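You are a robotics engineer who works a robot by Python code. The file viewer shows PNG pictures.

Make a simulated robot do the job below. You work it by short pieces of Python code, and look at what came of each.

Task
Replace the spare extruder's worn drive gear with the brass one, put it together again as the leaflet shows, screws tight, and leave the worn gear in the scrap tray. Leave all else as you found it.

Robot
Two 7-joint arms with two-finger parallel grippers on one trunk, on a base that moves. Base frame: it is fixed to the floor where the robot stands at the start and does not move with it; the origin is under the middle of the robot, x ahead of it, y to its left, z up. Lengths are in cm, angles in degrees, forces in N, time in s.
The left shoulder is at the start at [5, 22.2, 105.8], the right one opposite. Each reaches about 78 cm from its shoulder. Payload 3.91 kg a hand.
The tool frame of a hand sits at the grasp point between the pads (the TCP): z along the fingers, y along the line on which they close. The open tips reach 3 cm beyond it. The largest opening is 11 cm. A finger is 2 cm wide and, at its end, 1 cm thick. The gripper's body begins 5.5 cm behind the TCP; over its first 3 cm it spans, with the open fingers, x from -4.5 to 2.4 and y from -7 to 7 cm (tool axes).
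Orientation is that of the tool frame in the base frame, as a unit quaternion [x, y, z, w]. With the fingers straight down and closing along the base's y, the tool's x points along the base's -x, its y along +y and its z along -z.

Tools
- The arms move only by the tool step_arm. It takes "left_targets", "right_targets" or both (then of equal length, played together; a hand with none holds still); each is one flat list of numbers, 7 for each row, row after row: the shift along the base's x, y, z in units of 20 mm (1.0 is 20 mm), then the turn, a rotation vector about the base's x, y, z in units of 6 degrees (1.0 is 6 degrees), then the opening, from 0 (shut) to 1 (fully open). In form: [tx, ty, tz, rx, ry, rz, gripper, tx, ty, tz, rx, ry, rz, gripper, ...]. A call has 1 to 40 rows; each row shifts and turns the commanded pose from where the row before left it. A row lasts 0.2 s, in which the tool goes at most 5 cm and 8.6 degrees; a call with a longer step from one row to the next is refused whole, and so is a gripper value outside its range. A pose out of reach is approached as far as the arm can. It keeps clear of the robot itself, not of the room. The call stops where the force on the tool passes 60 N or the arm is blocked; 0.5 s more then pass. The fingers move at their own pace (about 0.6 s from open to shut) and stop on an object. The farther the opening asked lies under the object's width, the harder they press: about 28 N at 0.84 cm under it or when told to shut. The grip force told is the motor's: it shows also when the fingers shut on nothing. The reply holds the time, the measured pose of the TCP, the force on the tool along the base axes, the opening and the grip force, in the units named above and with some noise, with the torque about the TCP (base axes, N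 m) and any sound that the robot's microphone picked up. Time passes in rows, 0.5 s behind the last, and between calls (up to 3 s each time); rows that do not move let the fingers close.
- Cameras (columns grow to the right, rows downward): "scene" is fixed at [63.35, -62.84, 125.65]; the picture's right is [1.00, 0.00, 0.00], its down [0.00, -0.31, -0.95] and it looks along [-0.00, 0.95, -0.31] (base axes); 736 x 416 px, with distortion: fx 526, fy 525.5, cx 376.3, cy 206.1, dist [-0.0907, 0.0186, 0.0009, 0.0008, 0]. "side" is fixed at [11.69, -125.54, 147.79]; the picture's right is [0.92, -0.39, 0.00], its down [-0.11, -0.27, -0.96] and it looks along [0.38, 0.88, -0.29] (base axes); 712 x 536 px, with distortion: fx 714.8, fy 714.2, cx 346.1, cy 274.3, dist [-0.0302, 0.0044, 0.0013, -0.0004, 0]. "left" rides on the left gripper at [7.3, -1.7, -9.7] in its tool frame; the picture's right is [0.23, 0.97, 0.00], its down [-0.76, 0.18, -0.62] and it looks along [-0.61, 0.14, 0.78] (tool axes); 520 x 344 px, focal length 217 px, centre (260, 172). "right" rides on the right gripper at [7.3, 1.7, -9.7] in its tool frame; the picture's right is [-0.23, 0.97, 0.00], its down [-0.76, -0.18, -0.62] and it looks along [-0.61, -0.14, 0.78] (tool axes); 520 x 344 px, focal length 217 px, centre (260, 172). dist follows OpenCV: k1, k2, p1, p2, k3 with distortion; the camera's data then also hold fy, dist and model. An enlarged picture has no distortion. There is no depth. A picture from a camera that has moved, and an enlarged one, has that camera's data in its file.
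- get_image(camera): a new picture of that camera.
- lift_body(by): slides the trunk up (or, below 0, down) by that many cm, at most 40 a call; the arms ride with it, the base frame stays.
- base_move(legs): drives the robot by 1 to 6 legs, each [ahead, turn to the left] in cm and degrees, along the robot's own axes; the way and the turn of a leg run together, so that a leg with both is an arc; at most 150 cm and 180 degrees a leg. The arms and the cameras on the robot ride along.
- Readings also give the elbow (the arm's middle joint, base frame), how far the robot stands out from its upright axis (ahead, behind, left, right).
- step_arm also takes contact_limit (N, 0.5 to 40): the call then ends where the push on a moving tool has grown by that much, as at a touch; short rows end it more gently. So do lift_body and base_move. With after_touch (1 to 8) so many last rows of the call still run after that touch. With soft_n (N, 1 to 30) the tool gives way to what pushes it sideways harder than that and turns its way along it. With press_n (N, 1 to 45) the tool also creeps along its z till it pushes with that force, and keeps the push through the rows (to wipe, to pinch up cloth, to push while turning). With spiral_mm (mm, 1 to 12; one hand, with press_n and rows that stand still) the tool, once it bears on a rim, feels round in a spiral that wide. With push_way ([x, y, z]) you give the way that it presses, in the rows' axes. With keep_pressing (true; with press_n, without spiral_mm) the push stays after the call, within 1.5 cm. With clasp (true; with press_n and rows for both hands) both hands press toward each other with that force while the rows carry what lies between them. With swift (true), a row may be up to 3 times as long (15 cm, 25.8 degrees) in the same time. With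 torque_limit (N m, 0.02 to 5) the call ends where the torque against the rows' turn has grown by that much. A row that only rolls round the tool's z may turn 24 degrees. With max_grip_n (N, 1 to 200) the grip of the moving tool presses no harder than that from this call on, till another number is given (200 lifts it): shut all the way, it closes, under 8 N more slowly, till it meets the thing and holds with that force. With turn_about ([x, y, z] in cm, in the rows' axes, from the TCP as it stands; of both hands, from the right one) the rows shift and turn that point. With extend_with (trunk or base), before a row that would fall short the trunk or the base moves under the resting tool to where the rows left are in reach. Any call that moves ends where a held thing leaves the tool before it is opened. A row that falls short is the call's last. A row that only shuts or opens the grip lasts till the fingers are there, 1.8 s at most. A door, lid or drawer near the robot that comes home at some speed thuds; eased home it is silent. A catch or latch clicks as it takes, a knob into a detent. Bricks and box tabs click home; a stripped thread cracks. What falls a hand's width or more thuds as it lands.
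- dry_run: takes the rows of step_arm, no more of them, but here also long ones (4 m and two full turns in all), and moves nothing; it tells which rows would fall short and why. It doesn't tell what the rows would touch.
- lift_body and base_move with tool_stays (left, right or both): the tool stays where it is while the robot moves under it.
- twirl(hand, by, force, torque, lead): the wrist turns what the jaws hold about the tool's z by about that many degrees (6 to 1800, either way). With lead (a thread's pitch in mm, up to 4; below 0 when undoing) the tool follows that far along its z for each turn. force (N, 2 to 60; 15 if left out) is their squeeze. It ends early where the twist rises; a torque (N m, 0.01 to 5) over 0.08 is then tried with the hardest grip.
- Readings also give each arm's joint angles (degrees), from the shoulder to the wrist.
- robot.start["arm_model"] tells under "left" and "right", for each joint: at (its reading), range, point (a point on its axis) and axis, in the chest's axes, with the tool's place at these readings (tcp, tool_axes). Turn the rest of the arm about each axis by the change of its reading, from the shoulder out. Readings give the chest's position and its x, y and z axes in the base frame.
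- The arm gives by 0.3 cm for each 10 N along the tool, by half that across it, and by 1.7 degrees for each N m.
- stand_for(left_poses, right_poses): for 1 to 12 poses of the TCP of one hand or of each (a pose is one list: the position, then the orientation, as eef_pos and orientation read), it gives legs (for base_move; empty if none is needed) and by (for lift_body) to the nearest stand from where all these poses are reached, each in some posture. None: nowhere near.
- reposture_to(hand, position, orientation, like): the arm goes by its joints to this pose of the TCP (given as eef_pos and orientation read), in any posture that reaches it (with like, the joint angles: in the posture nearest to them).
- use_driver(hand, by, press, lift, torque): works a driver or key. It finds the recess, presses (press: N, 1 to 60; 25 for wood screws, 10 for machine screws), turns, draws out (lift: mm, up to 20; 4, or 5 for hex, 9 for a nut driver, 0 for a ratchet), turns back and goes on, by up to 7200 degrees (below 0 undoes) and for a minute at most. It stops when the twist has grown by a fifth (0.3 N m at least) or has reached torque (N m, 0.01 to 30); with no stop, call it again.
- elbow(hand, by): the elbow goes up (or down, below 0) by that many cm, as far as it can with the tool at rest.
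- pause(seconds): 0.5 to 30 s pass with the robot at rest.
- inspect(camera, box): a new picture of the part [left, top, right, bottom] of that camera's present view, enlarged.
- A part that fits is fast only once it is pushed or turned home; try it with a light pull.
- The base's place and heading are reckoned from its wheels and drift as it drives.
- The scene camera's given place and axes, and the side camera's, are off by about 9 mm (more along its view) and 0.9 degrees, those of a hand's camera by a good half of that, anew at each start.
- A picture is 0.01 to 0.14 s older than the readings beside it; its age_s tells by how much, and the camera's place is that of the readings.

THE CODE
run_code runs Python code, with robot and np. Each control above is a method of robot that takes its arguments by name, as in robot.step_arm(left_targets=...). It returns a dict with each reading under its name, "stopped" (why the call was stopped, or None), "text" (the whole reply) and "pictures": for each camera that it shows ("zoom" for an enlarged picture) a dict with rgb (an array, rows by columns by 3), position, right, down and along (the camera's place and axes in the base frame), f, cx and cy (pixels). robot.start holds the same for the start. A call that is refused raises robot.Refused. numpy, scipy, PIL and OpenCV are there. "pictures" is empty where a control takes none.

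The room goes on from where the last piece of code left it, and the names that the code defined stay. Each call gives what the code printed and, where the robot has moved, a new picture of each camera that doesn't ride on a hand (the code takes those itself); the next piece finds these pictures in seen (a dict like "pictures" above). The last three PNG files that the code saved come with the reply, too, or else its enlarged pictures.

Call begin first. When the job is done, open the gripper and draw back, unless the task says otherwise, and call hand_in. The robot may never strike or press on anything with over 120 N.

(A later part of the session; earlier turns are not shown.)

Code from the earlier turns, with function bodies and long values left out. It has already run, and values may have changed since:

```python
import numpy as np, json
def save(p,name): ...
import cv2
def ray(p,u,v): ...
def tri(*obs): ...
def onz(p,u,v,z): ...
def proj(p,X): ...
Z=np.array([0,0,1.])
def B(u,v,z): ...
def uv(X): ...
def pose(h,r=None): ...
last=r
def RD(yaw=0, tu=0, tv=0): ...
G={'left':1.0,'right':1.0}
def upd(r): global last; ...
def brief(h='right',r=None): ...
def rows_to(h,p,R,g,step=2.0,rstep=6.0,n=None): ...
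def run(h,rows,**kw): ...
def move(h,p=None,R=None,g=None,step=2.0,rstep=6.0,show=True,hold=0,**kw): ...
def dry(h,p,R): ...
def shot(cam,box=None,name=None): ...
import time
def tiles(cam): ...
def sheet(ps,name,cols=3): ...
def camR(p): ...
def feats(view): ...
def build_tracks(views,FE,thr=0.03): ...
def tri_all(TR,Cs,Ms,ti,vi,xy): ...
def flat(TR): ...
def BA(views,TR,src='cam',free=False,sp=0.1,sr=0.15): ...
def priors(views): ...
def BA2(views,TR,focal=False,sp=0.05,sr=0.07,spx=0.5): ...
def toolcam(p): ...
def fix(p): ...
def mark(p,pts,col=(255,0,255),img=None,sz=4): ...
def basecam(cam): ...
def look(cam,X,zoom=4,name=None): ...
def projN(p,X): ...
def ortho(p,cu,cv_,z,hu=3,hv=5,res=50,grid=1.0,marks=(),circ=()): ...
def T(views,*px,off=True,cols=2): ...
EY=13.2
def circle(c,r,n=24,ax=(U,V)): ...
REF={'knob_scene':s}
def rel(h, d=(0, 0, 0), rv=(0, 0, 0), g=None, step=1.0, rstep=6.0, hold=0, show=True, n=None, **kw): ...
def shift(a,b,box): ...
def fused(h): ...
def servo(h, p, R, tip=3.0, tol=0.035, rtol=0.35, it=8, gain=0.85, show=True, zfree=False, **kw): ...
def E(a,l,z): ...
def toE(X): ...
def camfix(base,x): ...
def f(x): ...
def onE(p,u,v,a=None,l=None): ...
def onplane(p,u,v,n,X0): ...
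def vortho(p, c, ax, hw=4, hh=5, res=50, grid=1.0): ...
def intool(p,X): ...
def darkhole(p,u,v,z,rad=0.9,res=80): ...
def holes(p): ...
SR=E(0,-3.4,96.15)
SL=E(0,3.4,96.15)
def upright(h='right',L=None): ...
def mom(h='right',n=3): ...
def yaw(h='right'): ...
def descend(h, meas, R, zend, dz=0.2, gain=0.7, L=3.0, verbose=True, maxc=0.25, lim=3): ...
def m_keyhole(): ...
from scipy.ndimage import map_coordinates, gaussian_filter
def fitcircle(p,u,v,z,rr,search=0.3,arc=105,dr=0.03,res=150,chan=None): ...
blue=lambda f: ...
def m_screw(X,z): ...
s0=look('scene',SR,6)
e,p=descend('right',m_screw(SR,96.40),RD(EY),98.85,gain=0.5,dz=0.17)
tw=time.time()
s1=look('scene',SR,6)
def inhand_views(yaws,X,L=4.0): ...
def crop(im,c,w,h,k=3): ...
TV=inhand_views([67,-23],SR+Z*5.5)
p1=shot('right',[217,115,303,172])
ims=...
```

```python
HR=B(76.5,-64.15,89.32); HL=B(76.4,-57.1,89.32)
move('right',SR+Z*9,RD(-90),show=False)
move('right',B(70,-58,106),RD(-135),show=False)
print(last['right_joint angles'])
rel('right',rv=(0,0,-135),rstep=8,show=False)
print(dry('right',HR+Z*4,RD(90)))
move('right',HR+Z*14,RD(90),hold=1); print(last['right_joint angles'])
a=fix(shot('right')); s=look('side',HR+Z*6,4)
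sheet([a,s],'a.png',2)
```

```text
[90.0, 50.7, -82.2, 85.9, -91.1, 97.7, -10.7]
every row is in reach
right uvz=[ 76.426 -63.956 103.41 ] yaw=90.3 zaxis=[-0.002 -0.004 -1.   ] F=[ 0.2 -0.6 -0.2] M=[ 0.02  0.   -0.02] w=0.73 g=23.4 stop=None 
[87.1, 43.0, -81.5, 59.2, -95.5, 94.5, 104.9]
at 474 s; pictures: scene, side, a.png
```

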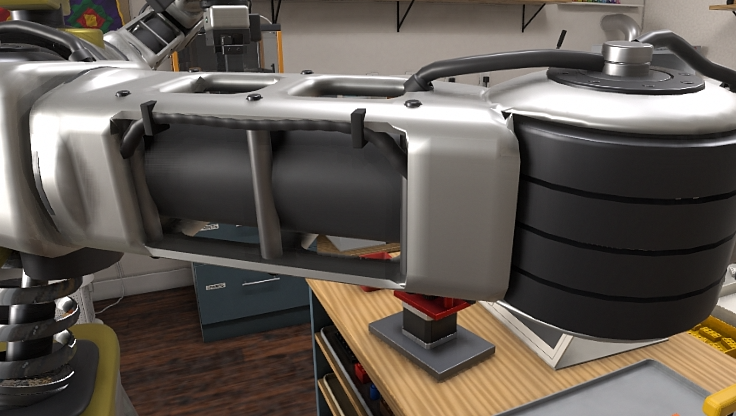

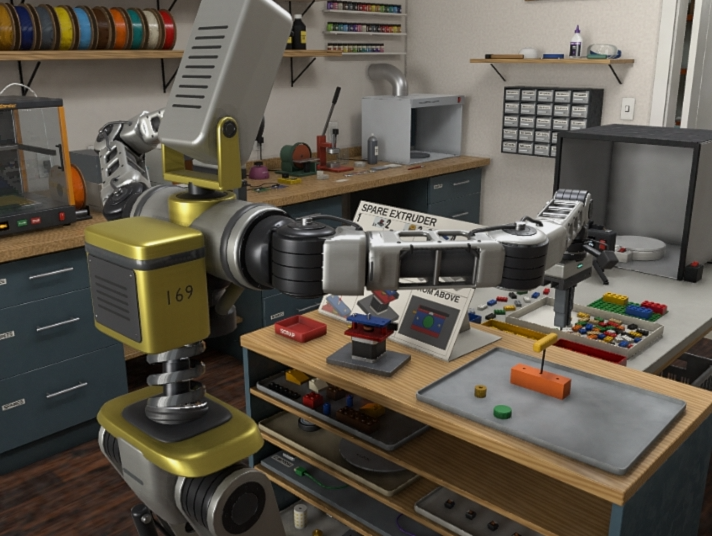

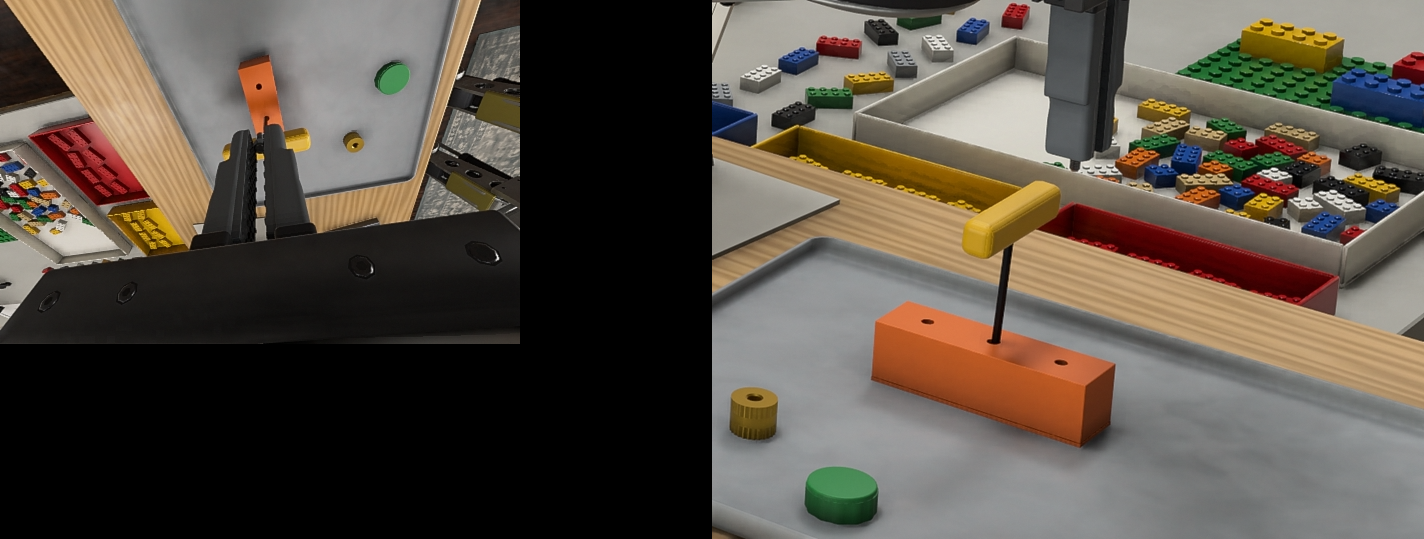

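```python
def fitcircle2(p,u,v,z,rr,search=0.3,arc=70,dr=0.0,res=150,chan=None,toward=True,sign=0):
    half=rr+search+0.25
    im=ortho(p,u,v,z,half,half,res,grid=0); f_=gaussian_filter(im.astype(float),(1,1,0))
    if chan is not None: f_=chan(f_)[...,None]
    cam=uv(p['position']); a0=np.arctan2(v-cam[1],u-cam[0])+(np.pi if toward else 0); A=a0+np.radians(np.linspace(-arc,arc,60))
    def score(c,r):
        o=[]
        for s in(-0.018,0.018):
            uu=c[...,0,None]+(r+s)*np.cos(A);vv=c[...,1,None]+(r+s)*np.sin(A)
            o.append(np.stack([map_coordinates(f_[...,k],[(u+half-uu)*res-.5,(v+half-vv)*res-.5],order=1,mode='nearest') for k in range(f_.shape[2])],-1))
        if sign: return np.sqrt(np.maximum(0,sign*(o[1]-o[0])[...,0])).mean(-1)
        return np.sqrt(np.linalg.norm(o[0]-o[1],axis=-1)).mean(-1)
    best=(-1,); c0=np.array([u,v])
    for st,n in((0.02,int(search/0.02)),(0.005,5)):
        g=np.stack(np.meshgrid(np.arange(-n,n+1)*st,np.arange(-n,n+1)*st),-1).reshape(-1,2)+c0
        for r in (np.arange(rr-dr,rr+dr+1e-6,0.01) if st<0.01 else [rr]):
            s=score(g,r);k=s.argmax()
            if s[k]>best[0]: best=(s[k],g[k],r)
        c0=best[1]
    return best[1],best[2],best[0]
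red=lambda f:f[...,0]
LOG=[]
def m_hole(X,tip,rr=0.30,chan=red,sign=1,arc=80):
    def f():
        p=look('right',X,6); c,r_,sc_=fitcircle2(p,*uv(X)[:2],X[2],rr,chan=chan,sign=sign,arc=arc)
        tp=p['tcp2']+p['R2'].apply(tip)
        LOG.append(ortho(p,*c,X[2],0.9,0.9,120,grid=0,circ=[(*c,r_)],marks=[uv(tp)[:2]]))
        return B(*c,X[2])-tp,p
    return f
move('right',HR+Z*6.3,RD(90),step=1,hold=1,contact_limit=4)
ST=np.array([0,-0.02,4.1]); LOG=[]
e,p=descend('right',m_hole(HR,ST),RD(90),89.32+4.1+0.3,gain=0.5,dz=0.2,L=4.1)
s=look('side',HR+Z*2,6)
sheet(LOG,'a.png',5); sheet([p,s],'b.png',2)
```

```text
right uvz=[ 76.389 -64.223  95.5  ] yaw=89.7 zaxis=[ 0.003  0.002 -1.   ] F=[-0.1  0.6 -0.4] M=[ 0.01 -0.01  0.01] w=0.73 g=23.7 stop=None 
 z=95.50 err=[0.068 0.161] tilt=[-0.11  0.2   0.32]
 z=95.39 err=[-0.039  0.079] tilt=[-0.06  0.2   0.36]
 z=95.21 err=[-0.087 -0.059] tilt=[-0.12  0.14  0.28]
 z=94.96 err=[-0.045  0.054] tilt=[-0.1   0.22  0.29]
 z=94.78 err=[0.048 0.036] tilt=[-0.08  0.18  0.25]
 z=94.64 err=[-0.047  0.109] tilt=[-0.1   0.24  0.38]
 z=94.49 err=[-0.083  0.029] tilt=[-0.14  0.24  0.36]
 z=94.32 err=[ 0.022 -0.005] tilt=[-0.13  0.14  0.34]
 z=94.01 err=[ 0.021 -0.025] tilt=[-0.02  0.25  0.32]
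 z=93.77 err=[0.064 0.039] tilt=[-0.08  0.18  0.28]
 z=93.68 err=[ 0.03  -0.022] tilt=[-0.03  0.28  0.42]
at 484 s; pictures: scene, side, a.png, b.png
```

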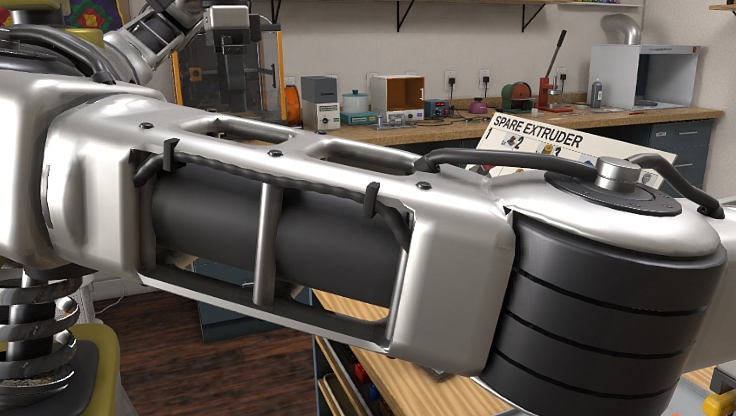

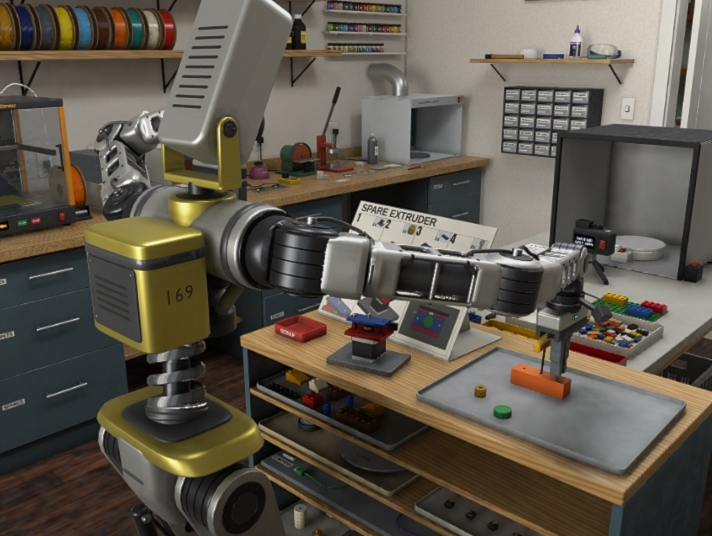

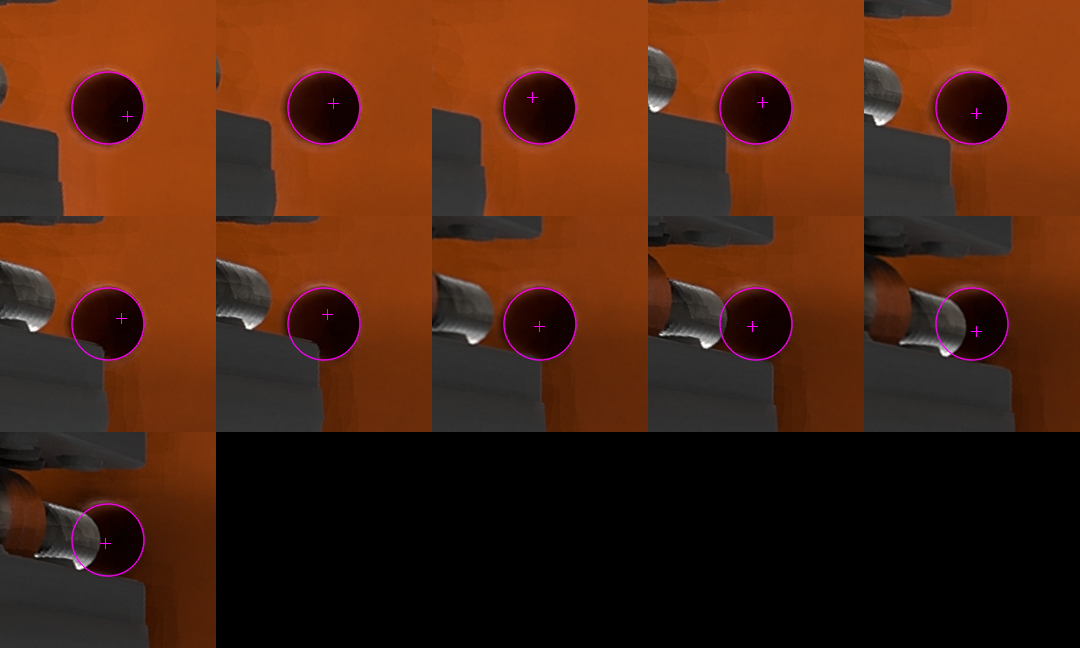

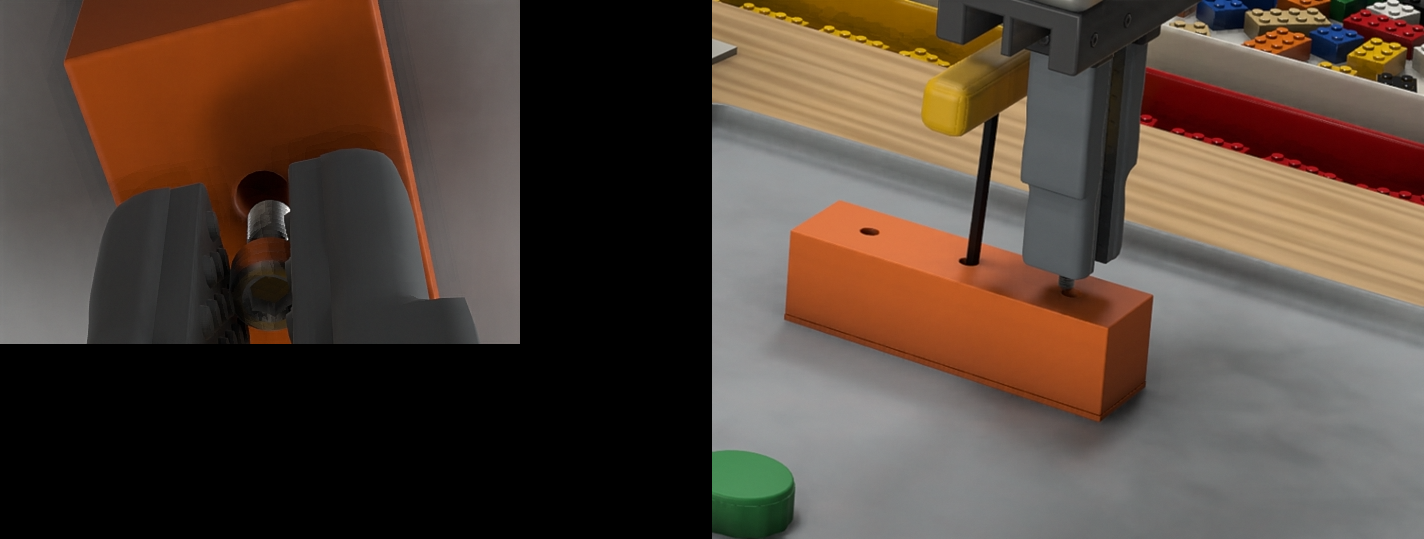

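```python
LOG=[]
e,p=descend('right',m_hole(HR,ST,arc=60),RD(90),93.05,gain=0.4,dz=0.18,L=4.1,maxc=0.06,lim=2.5)
brief()
s=look('side',HR+Z*2,6)
sheet(LOG,'a.png',5); sheet([p,s],'b.png',2)
```

```text
z=93.68 err=[ 0.03  -0.022] tilt=[-0.03  0.28  0.42]
 z=93.64 err=[0.082 0.099] tilt=[-0.13  0.17 -0.16]
 z=93.49 err=[-0.034  0.091] tilt=[-0.06  0.26 -0.13]
 z=93.19 err=[-0.03   0.046] tilt=[ 0.06  0.19 -0.15]
 z=92.99 err=[ 0.027 -0.004] tilt=[ 0.01  0.28 -0.24]
right uvz=[ 76.396 -63.976  92.99 ] yaw=90.2 zaxis=[ 0.004  0.001 -1.   ] F=[ 0.6 -1.6  0. ] M=[-0.03  0.01  0.01] w=0.73 g=23.3 stop=None
at 486 s; pictures: scene, side, a.png, b.png
```

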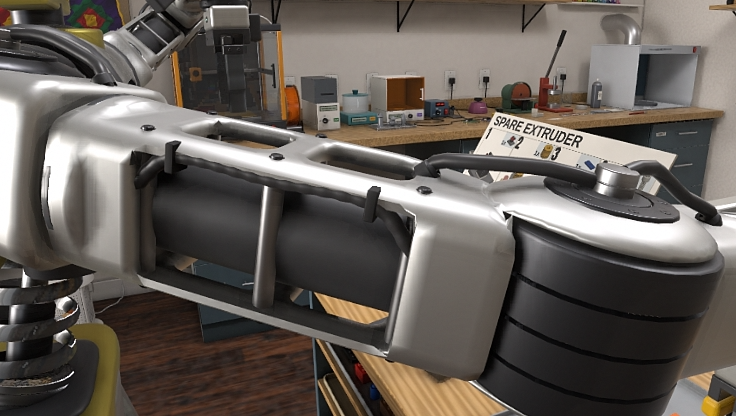

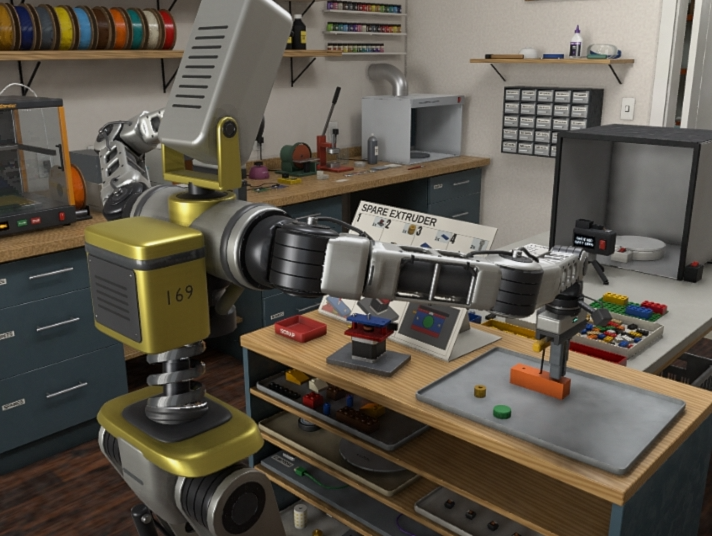

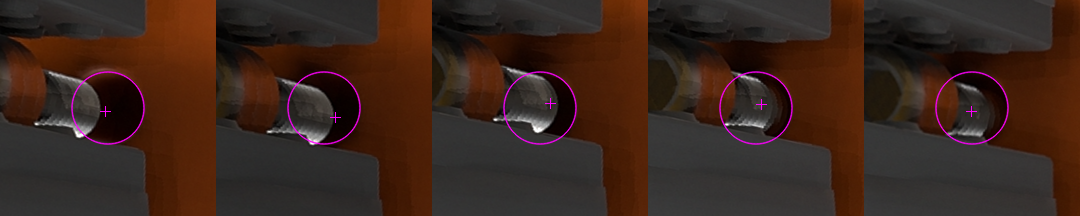

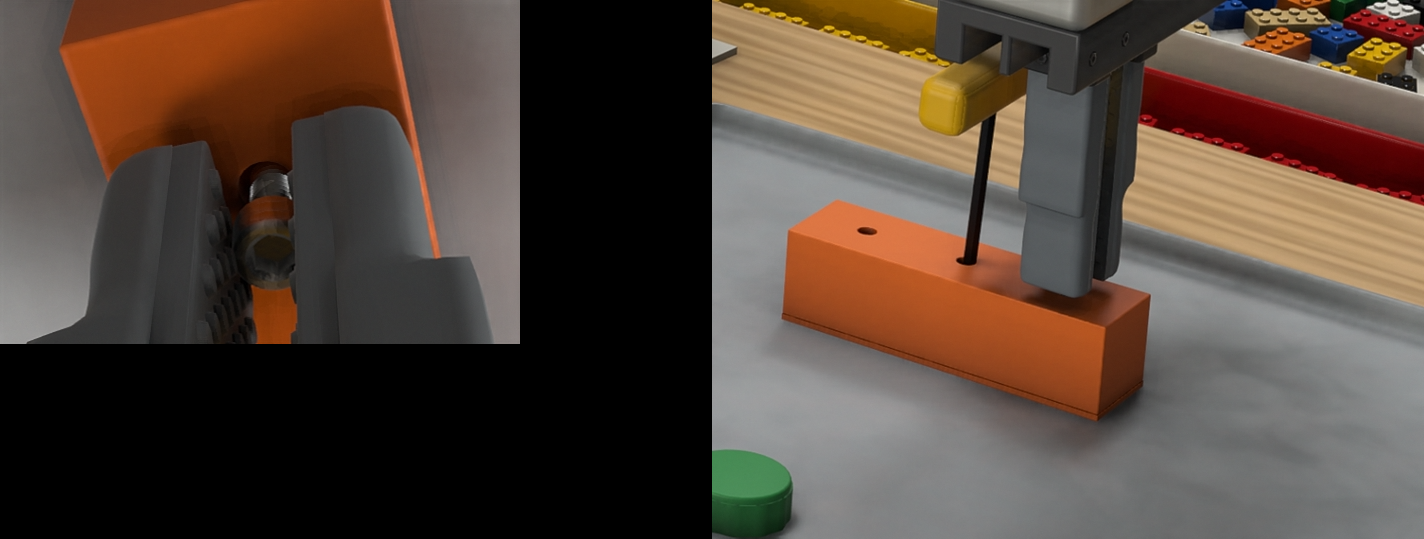

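```python
rel('right',(0,-0.03,-0.5),step=0.1,contact_limit=3)
rel('right',g=0.17,hold=2)
rel('right',(0,0,1.5),step=0.5,show=False)
p=look('right',HR,5); s=look('side',HR+Z*2,6)
rel('right',(0,0,10),step=1.5,show=True)
sheet([p,s],'a.png',2)
```

```text
right uvz=[ 76.547 -63.953  92.6  ] yaw=90.2 zaxis=[ 0.006  0.002 -1.   ] F=[-0.1 -0.4  2.1] M=[-0.03  0.03  0.03] w=0.73 g=23.5 stop=None 
right uvz=[ 76.551 -63.944  92.6  ] yaw=90.3 zaxis=[ 0.004  0.001 -1.   ] F=[ 0.3 -0.5  2.3] M=[0.   0.05 0.01] w=1.89 g=0.1 stop=None 
right uvz=[ 76.378 -63.762 103.92 ] yaw=90.2 zaxis=[ 0.004  0.001 -1.   ] F=[-0.3 -0.4  0.3] M=[-0.03  0.01 -0.01] w=1.91 g=0.0 stop=None
at 491 s; pictures: scene, side, a.png
```

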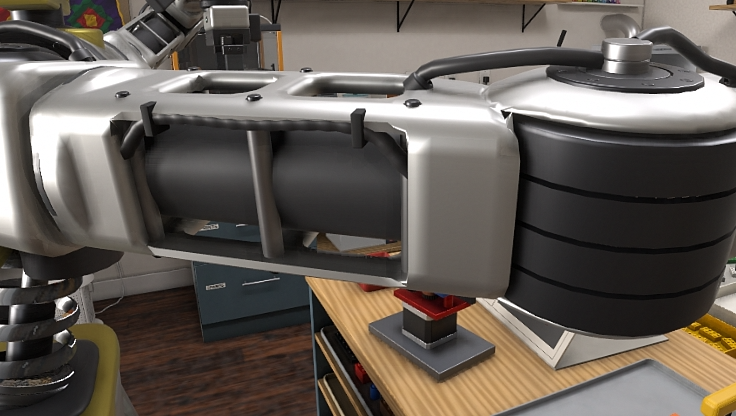

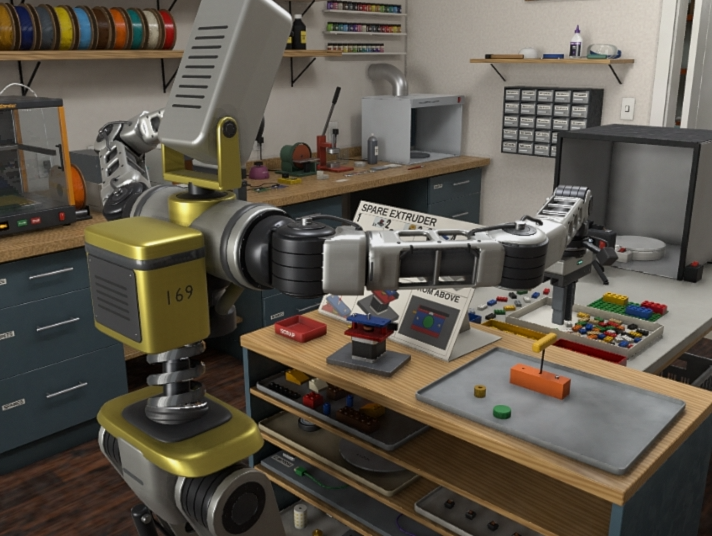

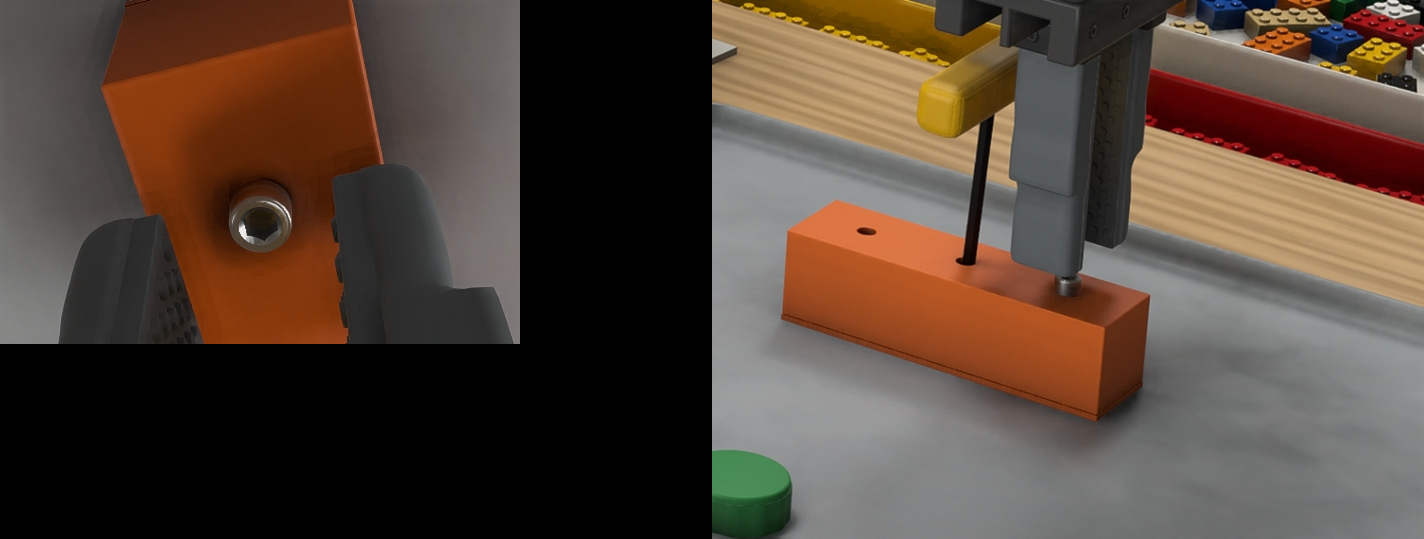

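```python
BZ=89.5
HR=B(76.5,-63.95,BZ); HL=B(76.4,-56.95,BZ)
move('right',B(70,-58,106),RD(90),show=False)
rel('right',rv=(0,0,180),rstep=8,show=False)
move('right',SL+Z*9,RD(EY),g=0.18,show=False); print(last['right_joint angles'])
move('right',SL+Z*4.4,RD(EY),hold=1,step=1)
e,p=descend('right',m_screw(SL,96.22),RD(EY),98.88,gain=0.5,dz=0.2)
brief()
s0=look('scene',SL,6)
sheet([s0,p],'a.png',2)
```

```text
[88.4, 6.1, -82.0, 84.0, -92.5, 97.4, -116.2]
right uvz=[ 63.418 -24.041 100.38 ] yaw=13.1 zaxis=[ 0.002 -0.    -1.   ] F=[ 0.2 -0.5  0.8] M=[ 0.01  0.02 -0.02] w=1.91 g=0.0 stop=None 
 z=100.35 err=[-0.152 -0.099] tilt=[0.04 0.09 0.04]
 z=100.28 err=[-0.083 -0.004] tilt=[0.02 0.13 0.03]
 z=100.04 err=[-0.095 -0.004] tilt=[0.05 0.1  0.12]
 z=99.74 err=[-0.052 -0.04 ] tilt=[0.01 0.12 0.11]
 z=99.63 err=[0.068 0.03 ] tilt=[0.03 0.09 0.07]
 z=99.48 err=[ 0.082 -0.056] tilt=[0.01 0.07 0.05]
 z=99.16 err=[ 0.023 -0.049] tilt=[0.02 0.04 0.09]
 z=99.10 err=[ 0.068 -0.053] tilt=[0.03 0.14 0.12]
 z=98.84 err=[0.022 0.069] tilt=[0.05 0.07 0.09]
right uvz=[ 63.446 -24.281  98.79 ] yaw=13.1 zaxis=[ 0.002 -0.    -1.   ] F=[-0.6  0.2  0.1] M=[ 0.02 -0.02  0.  ] w=1.91 g=0.1 stop=None
at 508 s; pictures: scene, side, a.png
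```

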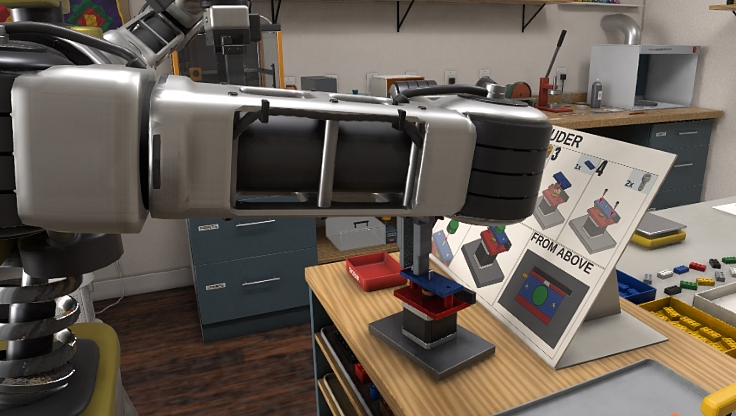

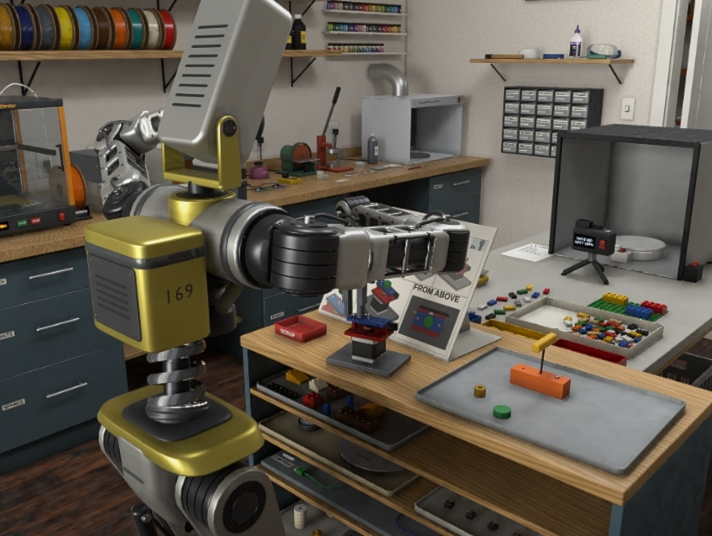

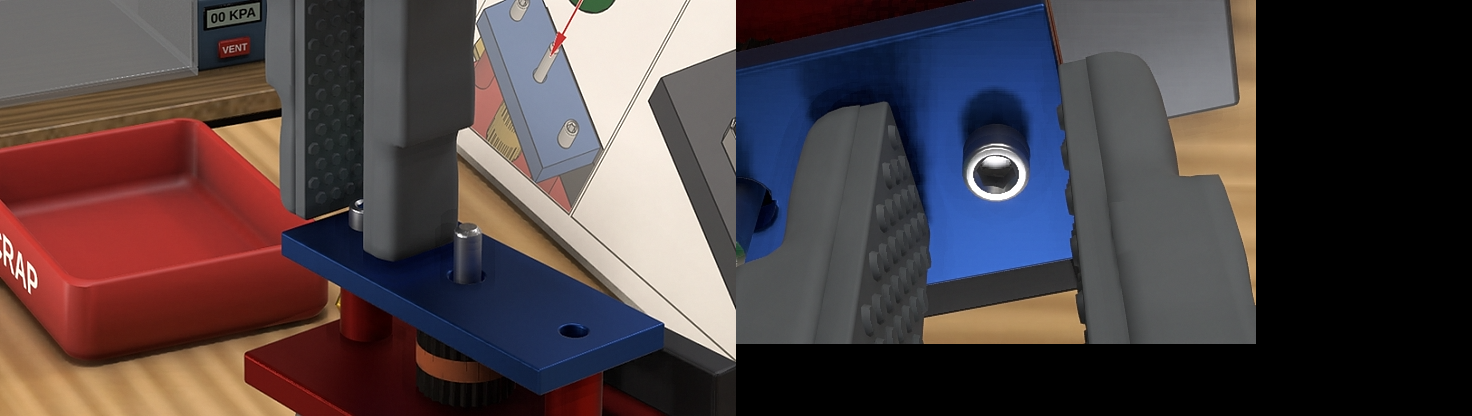

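```python
REF['cover_scene']=s0
r=upd(robot.twirl(hand='right',by=-1800,force=15,lead=-0.8)); brief()
s1=look('scene',SL,6); p1=look('right',SL,5)
if r['stopped'] and 'come off' in r['stopped']:
    G['right']=0.0
    rel('right',(0,0,1.0),step=0.2,contact_limit=5)
    rel('right',(0,0,1.5),step=0.5,contact_limit=5)
s2=look('scene',SL+Z*1,6); p2=shot('right',[217,115,303,172])
sheet([s1,p1,s2,mark(toolcam(p2),[[0,0,z] for z in(2.3,3,4)])],'a.png',2)
```

```text
right uvz=[ 63.41  -24.265  99.07 ] yaw=44.4 zaxis=[ 0.009  0.006 -1.   ] F=[ 0.1 -0.1 -0. ] M=[0.   0.01 0.  ] w=1.41 g=0.1 stop=None ['fingers rolled: -930.0', 'strokes: 6']
at 570 s; pictures: scene, side, a.png
```

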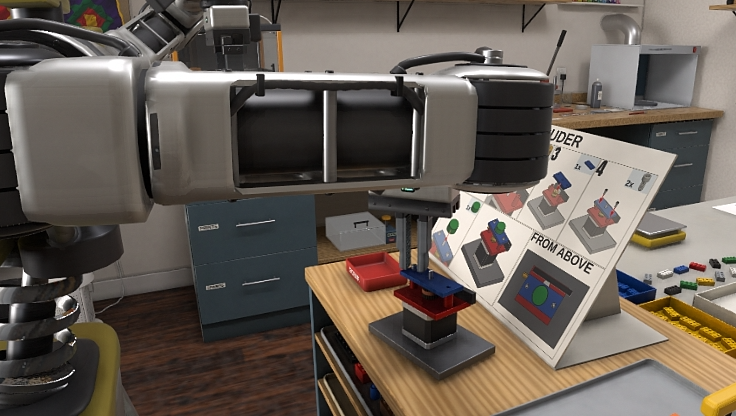

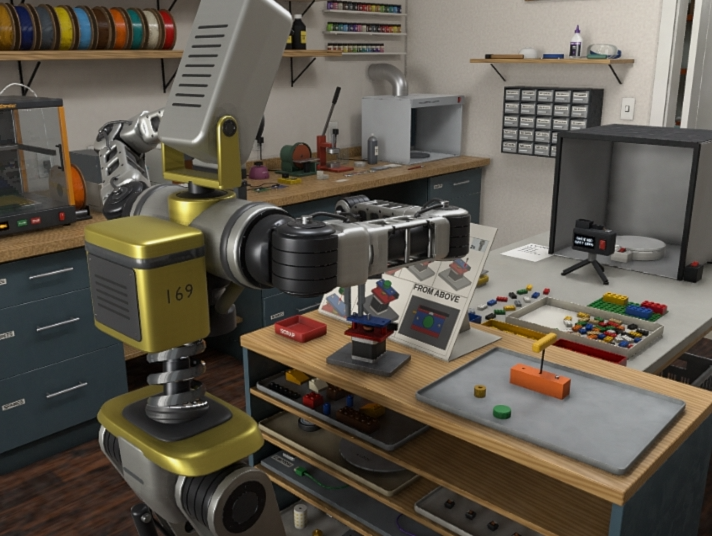

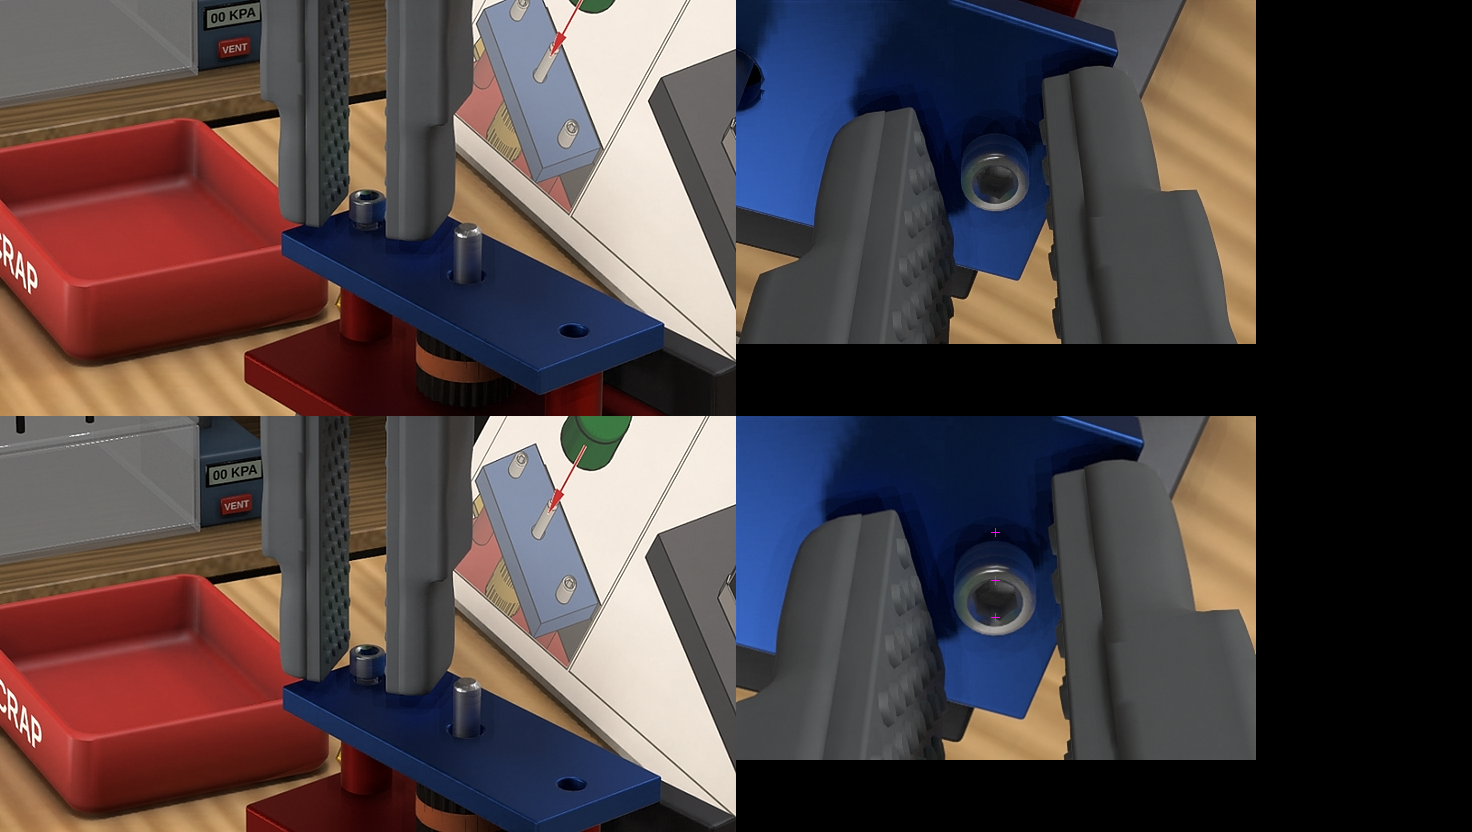

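```python
G['right']=0.18
move('right',SL+Z*3.7,RD(EY),show=False)
e,p=descend('right',m_screw(SL,96.43),RD(EY),98.92,gain=0.5,dz=0.17)
r=upd(robot.twirl(hand='right',by=-900,force=15,lead=-0.8)); brief()
s1=look('scene',SL,6); p1=look('right',SL,5)
if r['stopped'] and 'come off' in r['stopped']:
    G['right']=0.0
    rel('right',(0,0,1.0),step=0.2,contact_limit=5)
    rel('right',(0,0,1.5),step=0.5,contact_limit=5)
s2=look('scene',SL+Z*1,6); p2=shot('right',[217,115,303,172])
sheet([s1,p1,s2,mark(toolcam(p2),[[0,0,z] for z in(2.3,3,4)])],'a.png',2)
```

```text
z=99.82 err=[-0.019 -0.044] tilt=[ 0.03  0.16 -0.07]
 z=99.62 err=[-0.037  0.002] tilt=[ 0.06  0.17 -0.07]
 z=99.47 err=[-0.063 -0.007] tilt=[ 0.04  0.16 -0.04]
 z=99.24 err=[ 0.054 -0.044] tilt=[ 0.04  0.16 -0.15]
 z=99.04 err=[-0.131  0.006] tilt=[ 0.06  0.22 -0.06]
 z=98.97 err=[-0.026 -0.013] tilt=[ 0.09  0.18 -0.08]
 z=98.78 err=[-0.074 -0.022] tilt=[ 0.09  0.15 -0.11]
right uvz=[ 63.285 -24.201  99.26 ] yaw=43.7 zaxis=[ 0.  0. -1.] F=[0.1 0.7 0.3] M=[ 0.01 -0.01 -0.02] w=0.77 g=14.0 stop=it has come off its thread and is still held ['fingers rolled: -390.0', 'strokes: 3', 'stopped: it has come off its thread and is still held']
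right uvz=[ 63.297 -24.25  100.58 ] yaw=43.7 zaxis=[ 0.  0. -1.] F=[ 0.1  0.3 -1.1] M=[ 0.    0.   -0.01] w=0.77 g=13.8 stop=None 
right uvz=[ 63.214 -24.215 102.1  ] yaw=43.7 zaxis=[ 0.  0. -1.] F=[-0.8  0.4  0.3] M=[-0.03 -0.01  0.04] w=0.77 g=14.7 stop=None
at 604 s; pictures: scene, side, a.png
```

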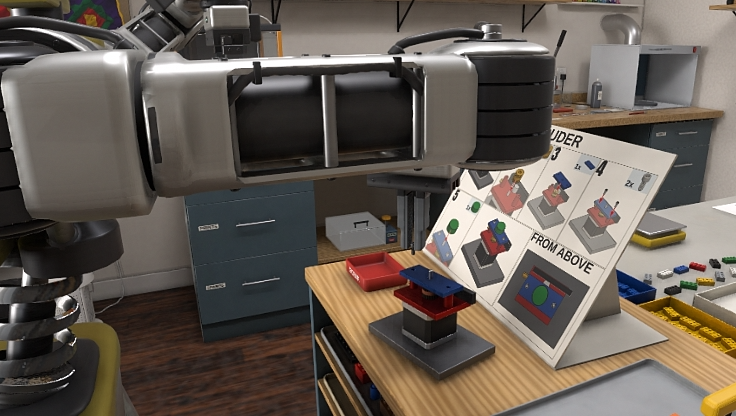

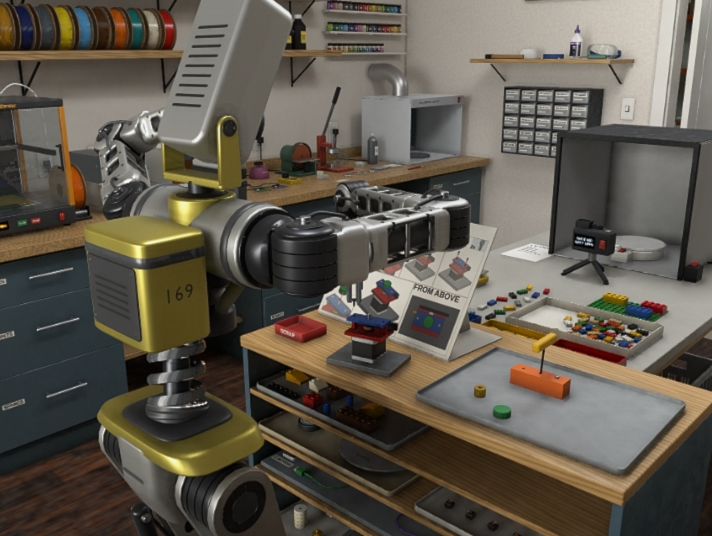

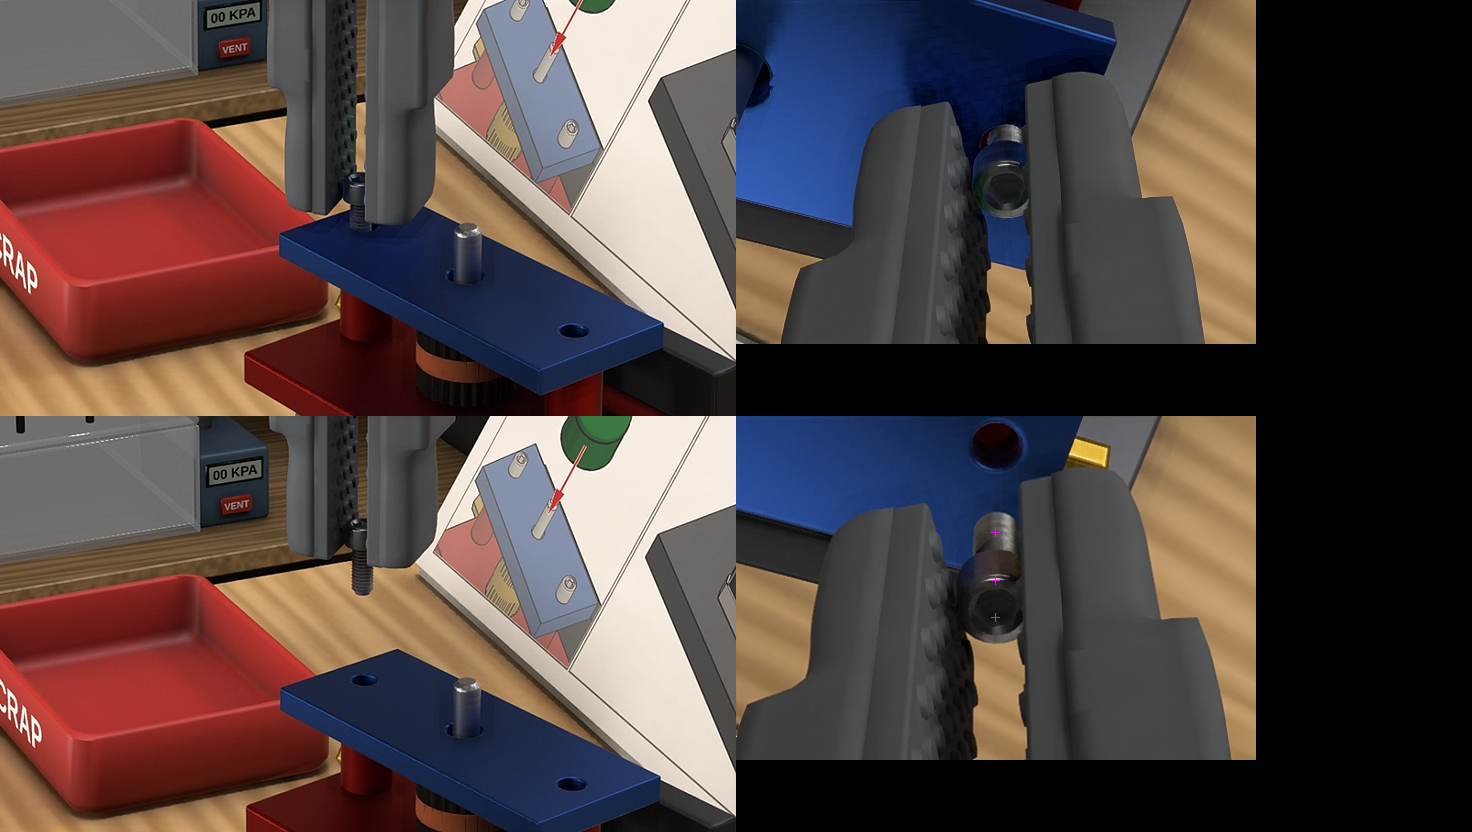

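```python
TV=inhand_views([67,-23],SL+Z*5.8)
p1=shot('right',[217,115,303,172])
ims=[crop(mark(s,[s['hand'][0]+s['hand'][1].apply([0,0,z]) for z in(2,3,4)],sz=2),proj(s,s['hand'][0]-Z*3),170,170) for s in TV]
sheet(ims+[mark(toolcam(p1),[[0,0,z] for z in(2.3,3,4)])],'a.png',3); brief()
```

```text
right uvz=[ 63.646 -24.322 102.03 ] yaw=-23.0 zaxis=[-0.001 -0.002 -1.   ] F=[ 0.3  0.1 -0.1] M=[ 0.    0.   -0.01] w=0.77 g=14.9 stop=None
at 609 s; pictures: scene, side, a.png
```

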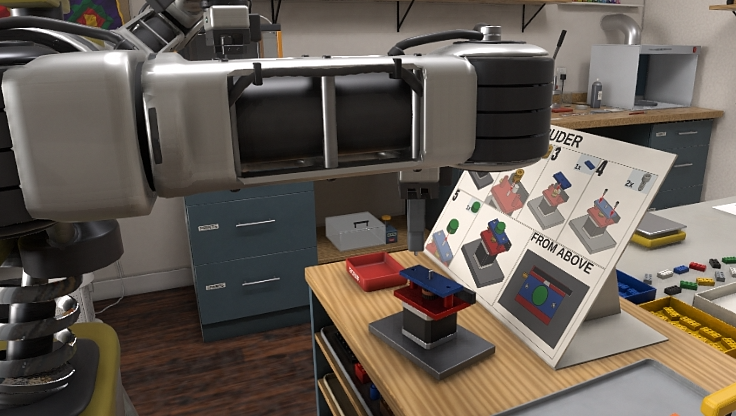

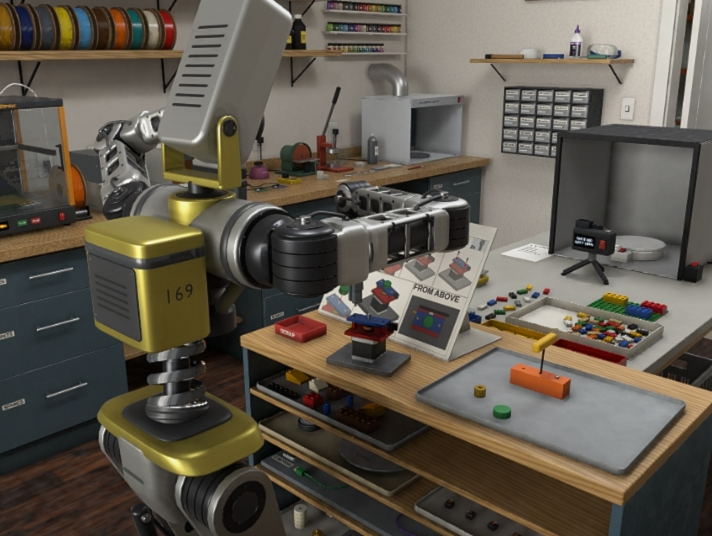

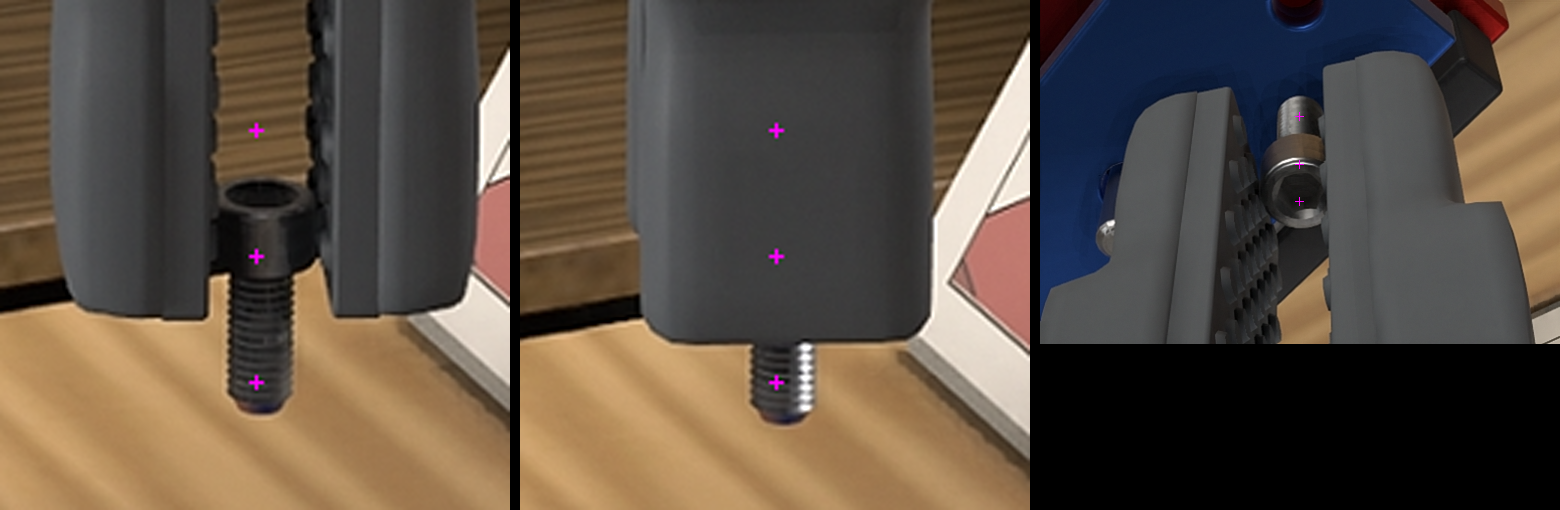

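```python
move('right',SL+Z*9,RD(-90),show=False)
move('right',HL+Z*15,RD(-90),show=False)
move('right',HL+Z*6.2,RD(-90),step=1,hold=1,contact_limit=4)
ST=np.array([0,-0.02,4.2]); LOG=[]
e,p=descend('right',m_hole(HL,ST),RD(-90),BZ+4.2+0.25,gain=0.5,dz=0.2,L=4.2)
s=look('side',HL+Z*2,6)
sheet(LOG,'a.png',5); sheet([p,s],'b.png',2)
```

```text
right uvz=[ 76.312 -56.803  95.98 ] yaw=-89.6 zaxis=[ 0.  0. -1.] F=[ 0.3  0.3 -0.5] M=[-0.02  0.01 -0.01] w=0.77 g=14.2 stop=None 
 z=95.94 err=[-0.046 -0.165] tilt=[-0.01 -0.01 -0.38]
 z=95.69 err=[-0.091 -0.037] tilt=[-0.02 -0.06 -0.35]
 z=95.55 err=[-0.094 -0.087] tilt=[-0.02  0.05 -0.37]
 z=95.28 err=[-0.091 -0.066] tilt=[-0.01 -0.04 -0.32]
 z=95.00 err=[-0.002 -0.024] tilt=[ 0.    0.01 -0.34]
 z=94.94 err=[0.122 0.008] tilt=[ 0.01 -0.04 -0.31]
 z=94.64 err=[0.039 0.09 ] tilt=[-0.08 -0.   -0.3 ]
 z=94.48 err=[-0.007 -0.032] tilt=[-0.02 -0.   -0.35]
 z=94.35 err=[-0.013 -0.07 ] tilt=[-0.02 -0.01 -0.34]
 z=94.17 err=[-0.023 -0.079] tilt=[-0.04  0.05 -0.34]
 z=93.96 err=[-0.021 -0.087] tilt=[ 0.03  0.04 -0.33]
at 626 s; pictures: scene, side, a.png, b.png
```

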